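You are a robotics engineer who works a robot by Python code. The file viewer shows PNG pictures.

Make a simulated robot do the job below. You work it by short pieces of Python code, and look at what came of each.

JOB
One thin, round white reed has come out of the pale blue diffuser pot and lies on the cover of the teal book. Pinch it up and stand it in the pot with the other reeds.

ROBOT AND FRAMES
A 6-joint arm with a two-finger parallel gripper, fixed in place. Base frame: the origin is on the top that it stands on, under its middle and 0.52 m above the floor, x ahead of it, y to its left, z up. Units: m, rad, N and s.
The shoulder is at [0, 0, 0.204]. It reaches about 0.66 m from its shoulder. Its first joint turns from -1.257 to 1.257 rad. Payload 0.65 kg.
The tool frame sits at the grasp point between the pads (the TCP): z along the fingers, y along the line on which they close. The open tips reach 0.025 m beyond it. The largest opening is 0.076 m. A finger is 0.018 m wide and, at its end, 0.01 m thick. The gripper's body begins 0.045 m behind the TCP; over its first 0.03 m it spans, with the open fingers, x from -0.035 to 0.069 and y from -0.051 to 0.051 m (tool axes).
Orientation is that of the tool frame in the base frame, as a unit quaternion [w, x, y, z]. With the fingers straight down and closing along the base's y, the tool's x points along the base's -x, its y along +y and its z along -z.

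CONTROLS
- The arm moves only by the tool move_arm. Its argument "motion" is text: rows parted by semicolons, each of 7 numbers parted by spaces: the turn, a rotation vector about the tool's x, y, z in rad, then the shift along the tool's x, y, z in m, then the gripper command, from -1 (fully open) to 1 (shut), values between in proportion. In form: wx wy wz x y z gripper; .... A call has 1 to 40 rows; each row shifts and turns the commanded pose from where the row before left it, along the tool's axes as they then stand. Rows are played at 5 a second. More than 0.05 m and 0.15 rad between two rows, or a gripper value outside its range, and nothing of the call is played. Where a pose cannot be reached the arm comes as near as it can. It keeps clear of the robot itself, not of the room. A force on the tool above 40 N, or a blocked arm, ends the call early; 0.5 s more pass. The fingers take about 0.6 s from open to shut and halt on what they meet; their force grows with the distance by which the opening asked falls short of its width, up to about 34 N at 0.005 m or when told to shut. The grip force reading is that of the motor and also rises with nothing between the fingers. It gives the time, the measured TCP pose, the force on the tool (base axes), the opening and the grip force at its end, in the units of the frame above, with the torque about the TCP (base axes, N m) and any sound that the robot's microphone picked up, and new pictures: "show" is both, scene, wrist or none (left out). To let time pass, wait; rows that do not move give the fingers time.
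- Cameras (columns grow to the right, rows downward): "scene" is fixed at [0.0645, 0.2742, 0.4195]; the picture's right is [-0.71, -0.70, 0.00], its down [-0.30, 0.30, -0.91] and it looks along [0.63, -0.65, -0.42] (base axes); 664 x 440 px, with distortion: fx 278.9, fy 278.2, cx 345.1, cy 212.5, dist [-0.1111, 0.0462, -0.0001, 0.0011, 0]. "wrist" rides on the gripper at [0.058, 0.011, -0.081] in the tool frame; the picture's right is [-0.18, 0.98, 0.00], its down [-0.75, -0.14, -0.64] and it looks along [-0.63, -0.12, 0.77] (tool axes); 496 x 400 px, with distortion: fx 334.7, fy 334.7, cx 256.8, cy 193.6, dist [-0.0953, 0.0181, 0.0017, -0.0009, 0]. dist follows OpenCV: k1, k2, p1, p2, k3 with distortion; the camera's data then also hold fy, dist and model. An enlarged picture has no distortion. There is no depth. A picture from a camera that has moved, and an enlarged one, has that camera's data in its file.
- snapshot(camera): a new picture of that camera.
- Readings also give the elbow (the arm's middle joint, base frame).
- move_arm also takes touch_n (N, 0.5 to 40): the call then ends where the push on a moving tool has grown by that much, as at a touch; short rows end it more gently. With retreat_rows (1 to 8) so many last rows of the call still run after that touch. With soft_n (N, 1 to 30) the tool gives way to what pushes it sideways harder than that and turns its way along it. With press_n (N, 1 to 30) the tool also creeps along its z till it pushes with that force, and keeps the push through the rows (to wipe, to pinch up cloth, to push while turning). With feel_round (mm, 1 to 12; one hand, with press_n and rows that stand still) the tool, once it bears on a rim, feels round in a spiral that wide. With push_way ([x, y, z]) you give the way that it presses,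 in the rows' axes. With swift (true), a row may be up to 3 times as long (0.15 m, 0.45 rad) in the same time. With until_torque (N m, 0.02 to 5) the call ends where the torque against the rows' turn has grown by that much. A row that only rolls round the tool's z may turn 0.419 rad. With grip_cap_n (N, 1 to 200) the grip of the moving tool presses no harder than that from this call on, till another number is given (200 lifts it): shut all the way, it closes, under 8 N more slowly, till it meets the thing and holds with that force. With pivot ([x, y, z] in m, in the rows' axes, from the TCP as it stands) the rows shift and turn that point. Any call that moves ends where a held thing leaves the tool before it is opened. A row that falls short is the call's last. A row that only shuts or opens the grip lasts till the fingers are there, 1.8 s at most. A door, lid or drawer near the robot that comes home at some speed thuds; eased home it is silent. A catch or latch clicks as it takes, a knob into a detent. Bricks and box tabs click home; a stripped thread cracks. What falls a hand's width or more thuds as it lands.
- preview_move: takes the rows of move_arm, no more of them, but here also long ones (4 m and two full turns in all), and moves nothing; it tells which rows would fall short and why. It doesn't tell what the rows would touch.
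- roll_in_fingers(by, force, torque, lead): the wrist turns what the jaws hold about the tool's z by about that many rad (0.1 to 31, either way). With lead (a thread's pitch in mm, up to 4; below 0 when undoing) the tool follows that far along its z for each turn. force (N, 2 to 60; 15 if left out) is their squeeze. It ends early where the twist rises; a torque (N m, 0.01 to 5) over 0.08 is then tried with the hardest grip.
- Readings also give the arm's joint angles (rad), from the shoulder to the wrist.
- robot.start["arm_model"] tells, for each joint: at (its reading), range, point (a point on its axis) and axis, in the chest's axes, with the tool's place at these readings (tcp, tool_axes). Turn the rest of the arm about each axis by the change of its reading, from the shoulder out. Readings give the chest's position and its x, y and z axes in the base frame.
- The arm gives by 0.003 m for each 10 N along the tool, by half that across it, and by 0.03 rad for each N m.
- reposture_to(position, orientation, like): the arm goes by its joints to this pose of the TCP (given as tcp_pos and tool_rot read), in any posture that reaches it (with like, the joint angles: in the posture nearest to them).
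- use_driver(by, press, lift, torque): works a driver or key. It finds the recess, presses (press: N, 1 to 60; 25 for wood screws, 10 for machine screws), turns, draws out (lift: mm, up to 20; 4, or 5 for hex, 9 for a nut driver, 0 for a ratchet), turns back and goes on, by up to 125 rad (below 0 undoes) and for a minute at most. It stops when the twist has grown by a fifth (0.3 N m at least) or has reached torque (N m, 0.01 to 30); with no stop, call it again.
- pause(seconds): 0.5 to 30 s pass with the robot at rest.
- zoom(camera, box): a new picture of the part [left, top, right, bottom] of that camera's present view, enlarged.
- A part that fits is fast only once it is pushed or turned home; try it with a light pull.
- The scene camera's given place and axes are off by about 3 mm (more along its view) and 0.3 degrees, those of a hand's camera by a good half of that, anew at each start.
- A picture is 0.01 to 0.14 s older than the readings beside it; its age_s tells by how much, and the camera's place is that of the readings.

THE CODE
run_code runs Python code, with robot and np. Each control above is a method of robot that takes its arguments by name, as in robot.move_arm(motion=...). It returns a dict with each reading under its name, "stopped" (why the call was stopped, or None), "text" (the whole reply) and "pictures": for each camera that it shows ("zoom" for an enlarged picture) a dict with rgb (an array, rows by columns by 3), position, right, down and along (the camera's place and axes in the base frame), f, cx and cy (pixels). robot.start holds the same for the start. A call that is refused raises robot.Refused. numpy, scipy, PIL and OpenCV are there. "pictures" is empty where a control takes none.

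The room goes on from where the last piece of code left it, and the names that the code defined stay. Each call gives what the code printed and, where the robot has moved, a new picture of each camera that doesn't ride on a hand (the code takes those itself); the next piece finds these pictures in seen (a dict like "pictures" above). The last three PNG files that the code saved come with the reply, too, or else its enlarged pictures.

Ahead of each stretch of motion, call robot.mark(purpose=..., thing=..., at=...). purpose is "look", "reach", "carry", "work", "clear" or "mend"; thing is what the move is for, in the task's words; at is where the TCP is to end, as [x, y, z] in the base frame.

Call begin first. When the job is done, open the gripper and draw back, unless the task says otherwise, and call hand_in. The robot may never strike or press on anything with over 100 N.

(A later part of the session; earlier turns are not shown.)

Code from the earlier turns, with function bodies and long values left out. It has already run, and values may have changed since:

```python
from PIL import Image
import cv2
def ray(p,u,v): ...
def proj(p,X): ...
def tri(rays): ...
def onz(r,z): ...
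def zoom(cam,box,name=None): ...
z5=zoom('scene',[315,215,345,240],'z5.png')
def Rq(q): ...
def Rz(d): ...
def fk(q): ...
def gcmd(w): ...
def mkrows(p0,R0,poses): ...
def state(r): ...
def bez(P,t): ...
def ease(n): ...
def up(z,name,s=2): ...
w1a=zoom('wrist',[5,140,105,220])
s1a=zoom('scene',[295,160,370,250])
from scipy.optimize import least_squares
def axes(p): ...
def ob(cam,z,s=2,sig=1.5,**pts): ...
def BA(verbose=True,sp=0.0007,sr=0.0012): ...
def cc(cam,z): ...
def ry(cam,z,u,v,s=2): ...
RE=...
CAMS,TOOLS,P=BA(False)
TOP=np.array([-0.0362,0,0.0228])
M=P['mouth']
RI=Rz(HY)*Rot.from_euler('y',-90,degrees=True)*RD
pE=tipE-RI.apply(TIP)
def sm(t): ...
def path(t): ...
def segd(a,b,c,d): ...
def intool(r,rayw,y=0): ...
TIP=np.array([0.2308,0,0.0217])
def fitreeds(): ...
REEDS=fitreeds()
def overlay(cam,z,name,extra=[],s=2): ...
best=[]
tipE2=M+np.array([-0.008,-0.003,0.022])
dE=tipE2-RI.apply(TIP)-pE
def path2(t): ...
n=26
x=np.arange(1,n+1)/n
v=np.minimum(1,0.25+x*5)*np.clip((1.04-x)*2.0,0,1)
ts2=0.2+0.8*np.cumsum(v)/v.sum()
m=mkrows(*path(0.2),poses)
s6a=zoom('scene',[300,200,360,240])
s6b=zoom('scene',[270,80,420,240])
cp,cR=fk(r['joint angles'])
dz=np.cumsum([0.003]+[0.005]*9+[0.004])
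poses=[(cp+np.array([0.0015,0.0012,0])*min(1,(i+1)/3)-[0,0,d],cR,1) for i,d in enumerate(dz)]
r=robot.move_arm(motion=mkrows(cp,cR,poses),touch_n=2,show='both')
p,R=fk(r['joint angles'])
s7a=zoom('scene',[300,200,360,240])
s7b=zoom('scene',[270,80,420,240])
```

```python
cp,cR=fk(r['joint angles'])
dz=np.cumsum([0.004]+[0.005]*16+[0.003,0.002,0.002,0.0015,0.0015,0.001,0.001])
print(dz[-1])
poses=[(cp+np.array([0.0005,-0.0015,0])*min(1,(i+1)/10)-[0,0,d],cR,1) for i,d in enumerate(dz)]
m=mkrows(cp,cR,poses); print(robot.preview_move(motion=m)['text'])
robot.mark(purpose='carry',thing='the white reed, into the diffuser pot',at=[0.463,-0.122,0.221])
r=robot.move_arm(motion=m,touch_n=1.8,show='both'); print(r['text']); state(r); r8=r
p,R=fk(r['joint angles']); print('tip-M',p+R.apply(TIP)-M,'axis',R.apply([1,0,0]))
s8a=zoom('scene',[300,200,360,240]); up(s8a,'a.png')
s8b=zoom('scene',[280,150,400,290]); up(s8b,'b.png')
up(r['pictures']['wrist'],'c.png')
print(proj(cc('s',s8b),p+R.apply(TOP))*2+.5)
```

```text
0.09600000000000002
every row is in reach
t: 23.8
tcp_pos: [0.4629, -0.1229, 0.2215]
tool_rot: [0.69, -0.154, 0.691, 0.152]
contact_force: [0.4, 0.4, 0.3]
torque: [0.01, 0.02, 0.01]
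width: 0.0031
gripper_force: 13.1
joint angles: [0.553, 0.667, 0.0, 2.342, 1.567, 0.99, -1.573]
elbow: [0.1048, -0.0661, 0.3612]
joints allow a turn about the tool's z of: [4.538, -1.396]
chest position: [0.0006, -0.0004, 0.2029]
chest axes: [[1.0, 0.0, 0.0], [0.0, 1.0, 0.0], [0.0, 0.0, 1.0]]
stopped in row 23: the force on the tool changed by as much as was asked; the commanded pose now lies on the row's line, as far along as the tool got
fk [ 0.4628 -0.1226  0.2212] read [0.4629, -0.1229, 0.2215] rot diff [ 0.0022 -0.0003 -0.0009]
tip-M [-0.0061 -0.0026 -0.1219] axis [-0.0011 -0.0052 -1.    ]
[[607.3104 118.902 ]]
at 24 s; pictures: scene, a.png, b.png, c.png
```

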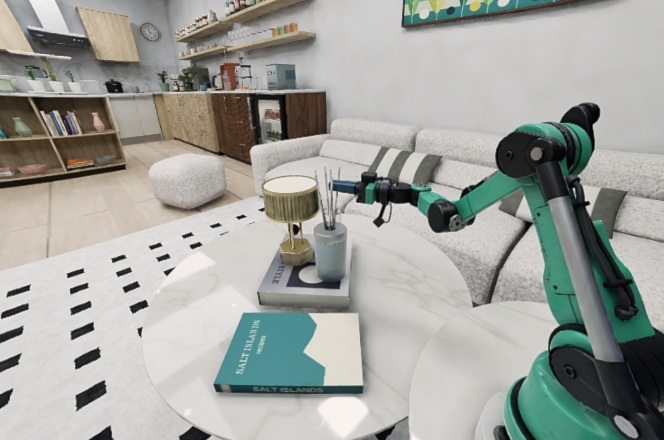

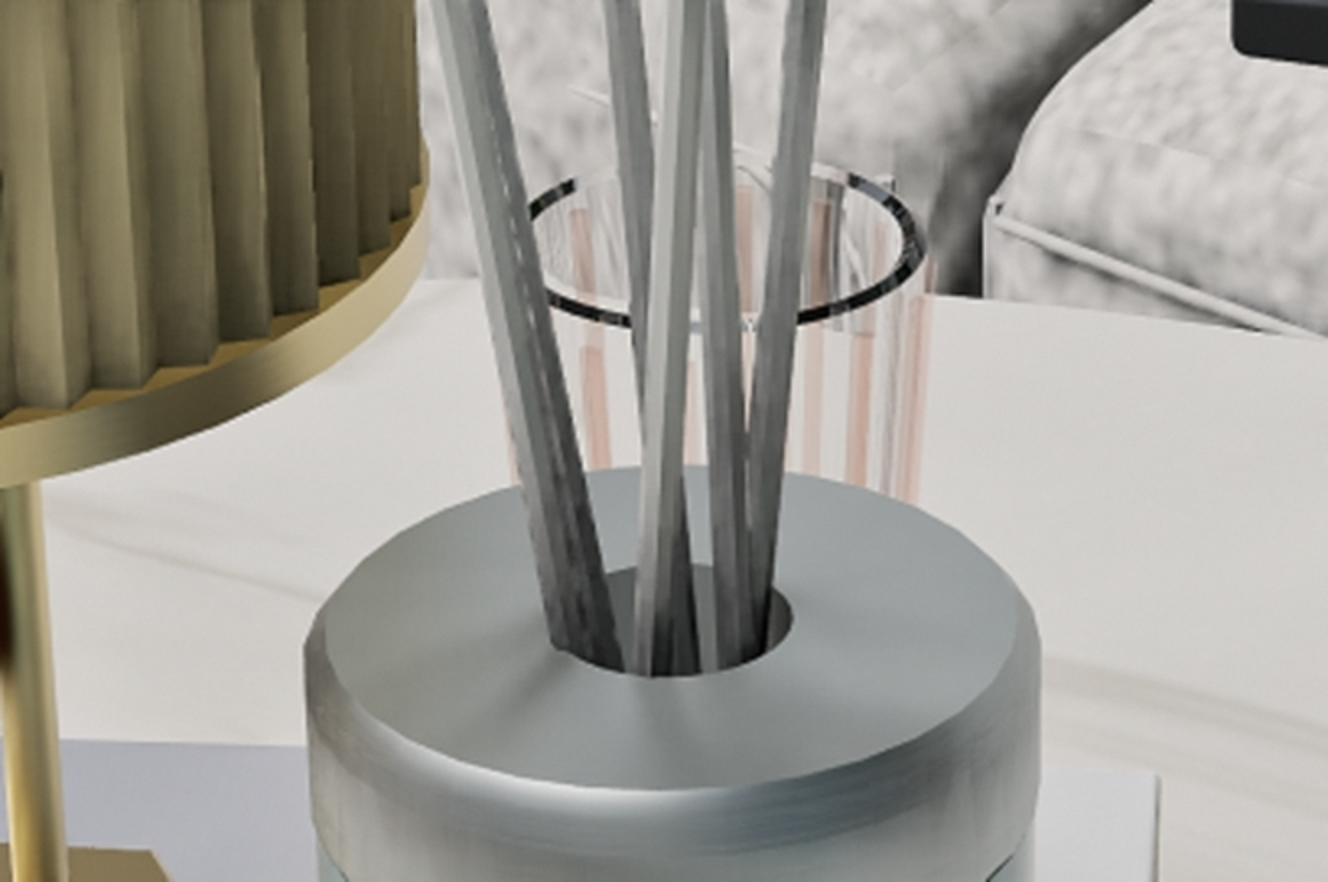

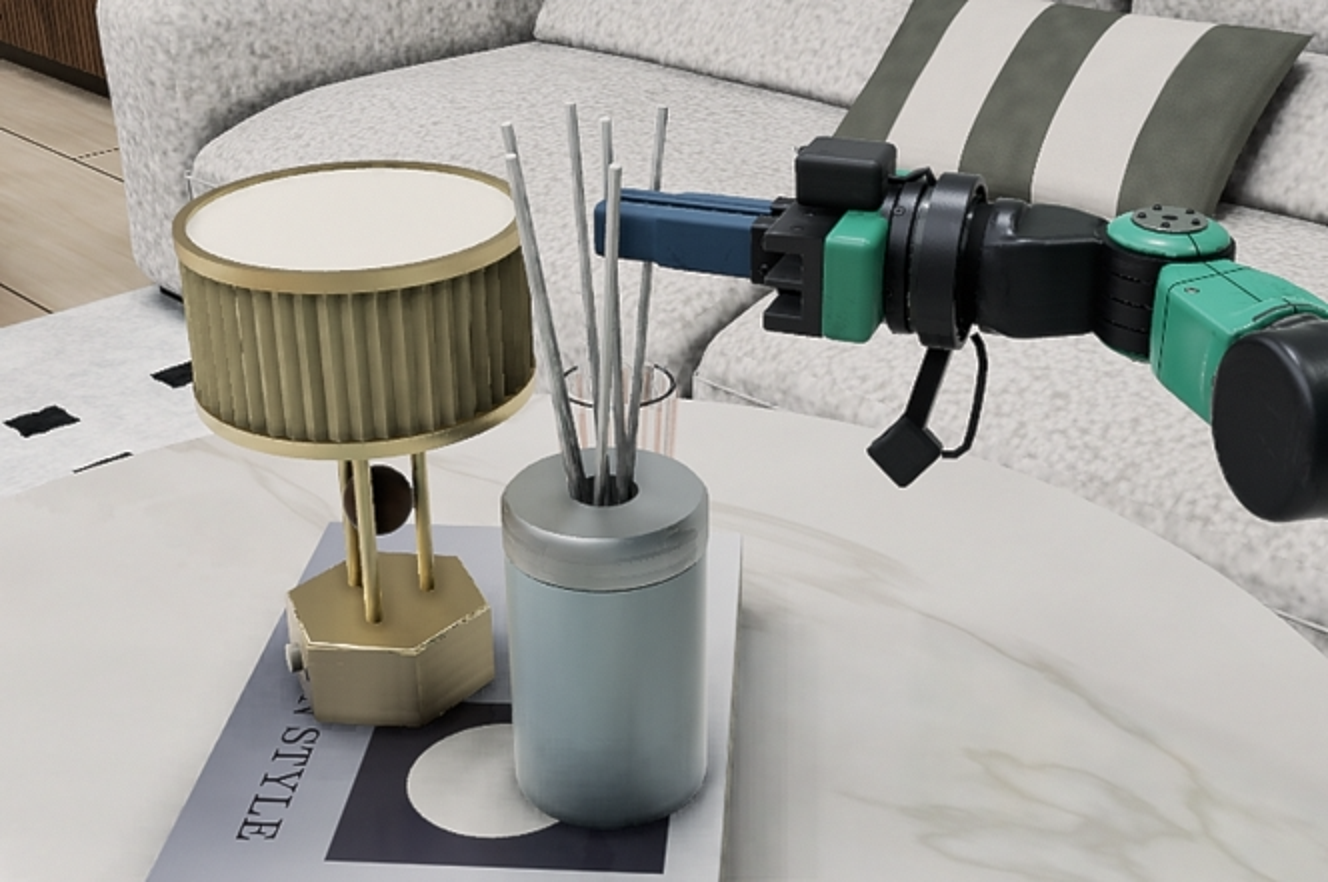

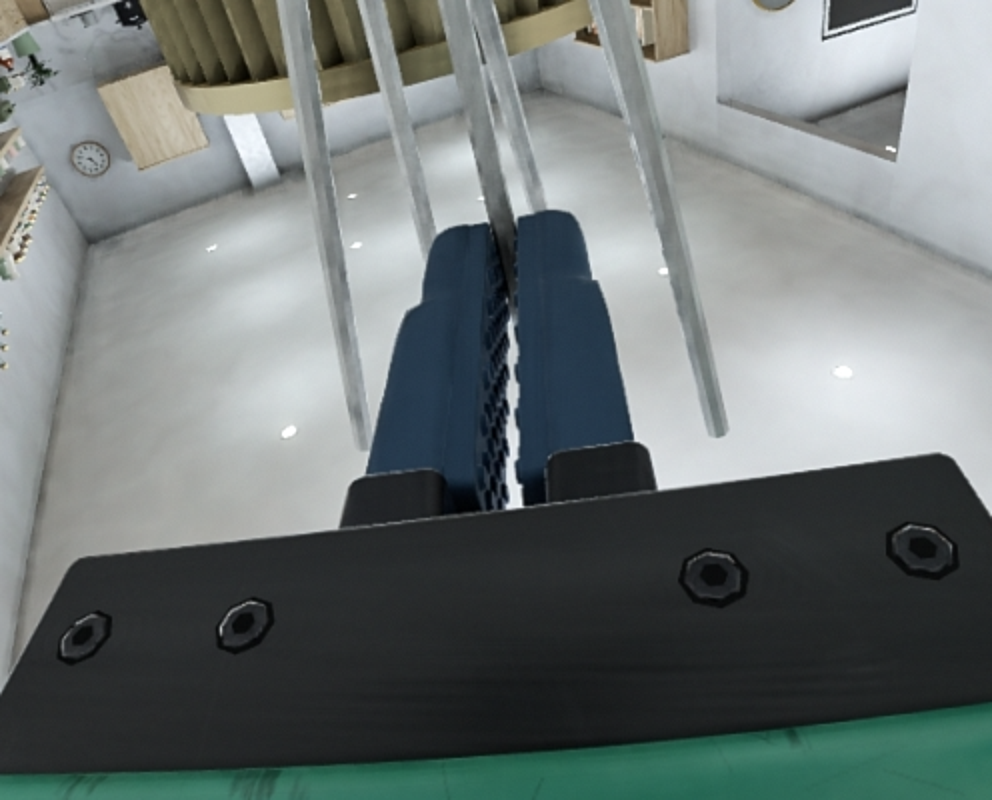

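```python
p,R=fk(r['joint angles']); W8=r['pictures']['wrist']
ok=True
for n,a_,b_ in [('4',(663,109),(363,447)),('3',(615,165),(718,433))]:
    X,e=tri([ry('s',s8b,*a_),ray(W8,b_[0]/2,b_[1]/2)]); q=R.inv().apply(X-p); print(n,X-M,q,e); ok&=abs(q[1])>0.027
assert ok
g=gcmd(0.013)
rows=[(0,0,g),(0,0,g),(0,0,g),(0,-0.004,g),(0,-0.008,g),(0,-0.012,g),(0,-0.015,g),(-0.002,-0.016,g),(-0.006,-0.016,0.3),(-0.012,-0.014,-0.2),(-0.016,-0.011,-0.7),(-0.014,-0.007,-1),(-0.008,-0.003,-1)]
m='; '.join('0 0 0 %f 0 %f %f'%x for x in rows); print(robot.preview_move(motion=m)['text'])
end=p+R.apply([sum(x[0] for x in rows),0,sum(x[1] for x in rows)])
robot.mark(purpose='clear',thing='the white reed in the diffuser pot',at=[float(v) for v in end])
r=robot.move_arm(motion=m,show='both'); print(r['text']); state(r)
s9a=zoom('scene',[300,200,360,240]); up(s9a,'a.png')
s9b=zoom('scene',[280,150,400,290]); up(s9b,'b.png')
up(r['pictures']['wrist'],'c.png')
```

```text
4 [ 0.0046 -0.0368  0.1396] [-0.0305 -0.0366  0.0161] [np.float64(8.193317462284762e-05), np.float64(8.193317462289426e-05)]
3 [-0.0326  0.0221  0.1399] [-0.0311  0.0324  0.0073] [np.float64(0.00014856405502085282), np.float64(0.00014856405502095818)]
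every row is in reach
t: 27.3
tcp_pos: [0.3665, -0.1673, 0.2787]
tool_rot: [0.692, -0.152, 0.69, 0.152]
contact_force: [-0.3, -0.2, -0.5]
torque: [0.02, 0.0, -0.01]
width: 0.0759
gripper_force: 0.1
joint angles: [0.833, 0.297, 0.0, 2.197, 1.573, 1.269, -1.573]
elbow: [0.0393, -0.0458, 0.3943]
joints allow a turn about the tool's z of: [4.538, -1.396]
chest position: [0.0006, -0.0004, 0.2029]
chest axes: [[1.0, 0.0, 0.0], [0.0, 1.0, 0.0], [0.0, 0.0, 1.0]]
fk [ 0.3661 -0.1671  0.2784] read [0.3665, -0.1673, 0.2787] rot diff [ 0.0011 -0.0002 -0.003 ]
at 27 s; pictures: scene, a.png, b.png, c.png
```

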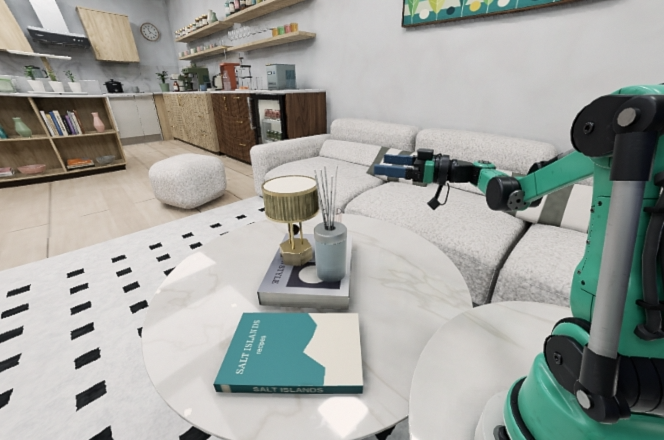

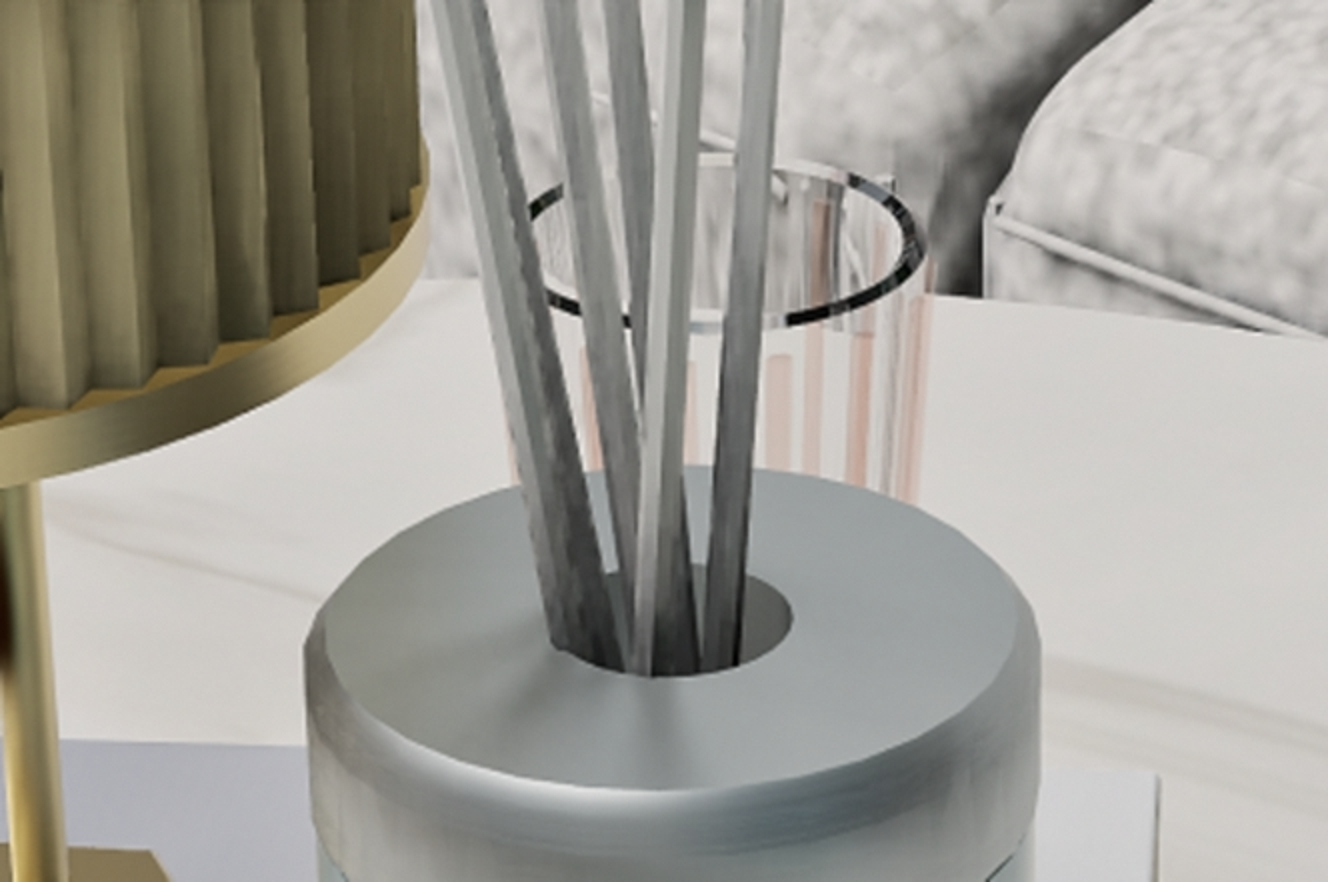

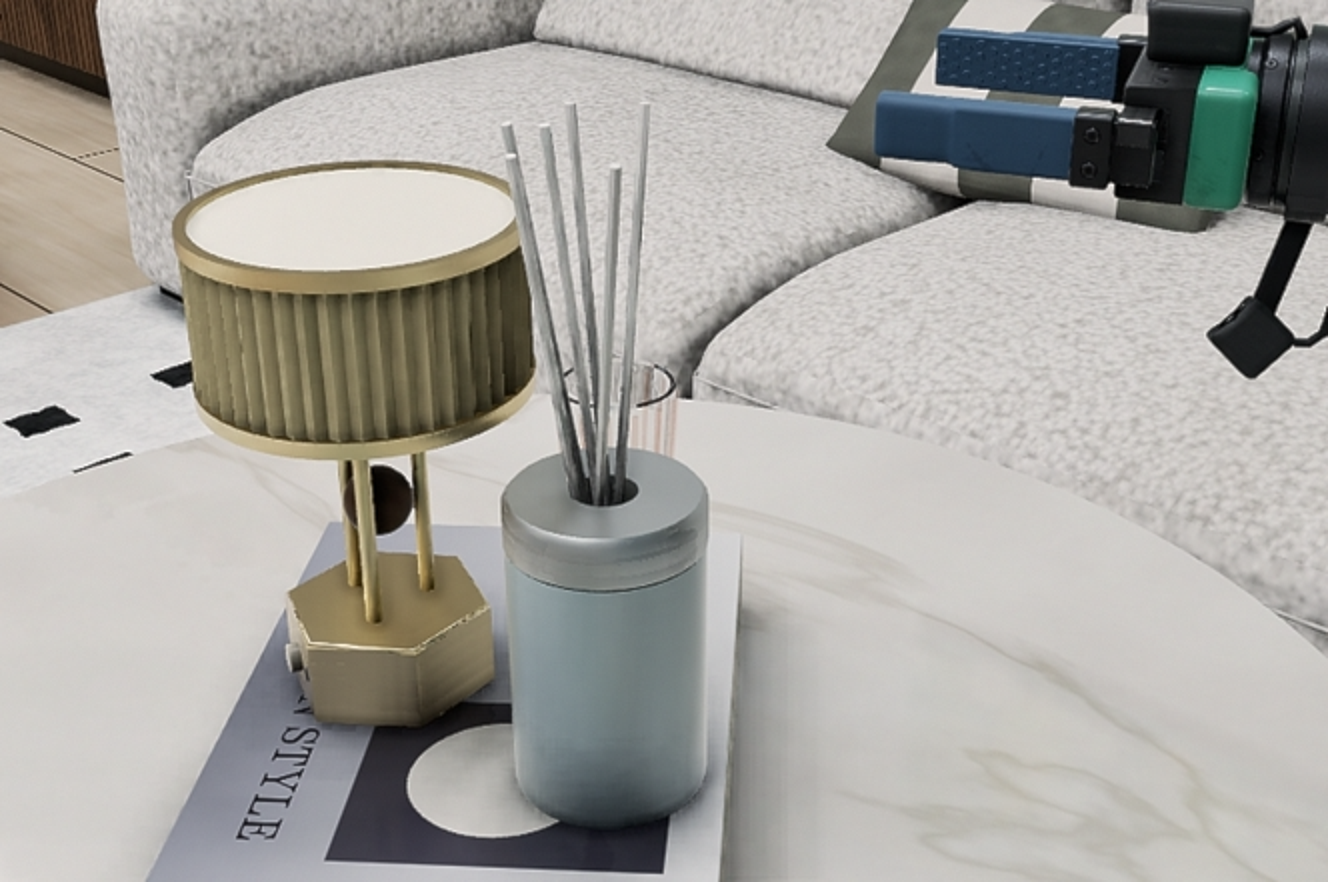

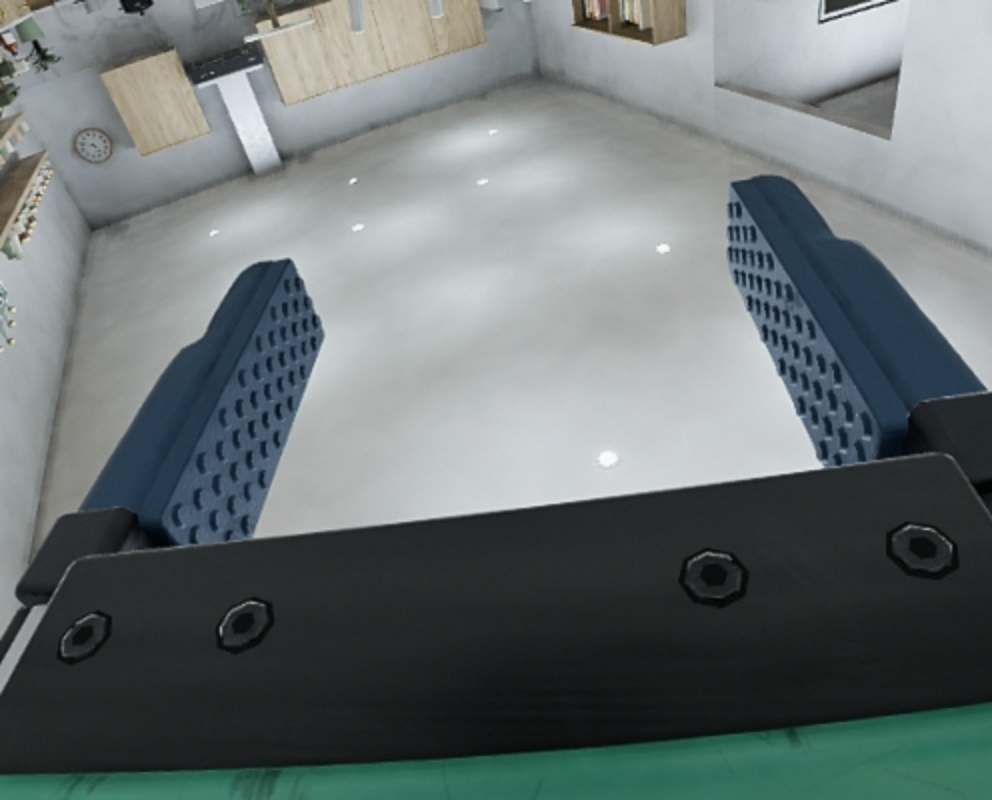

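Request:
hand_in()

```text
Handed in.
```

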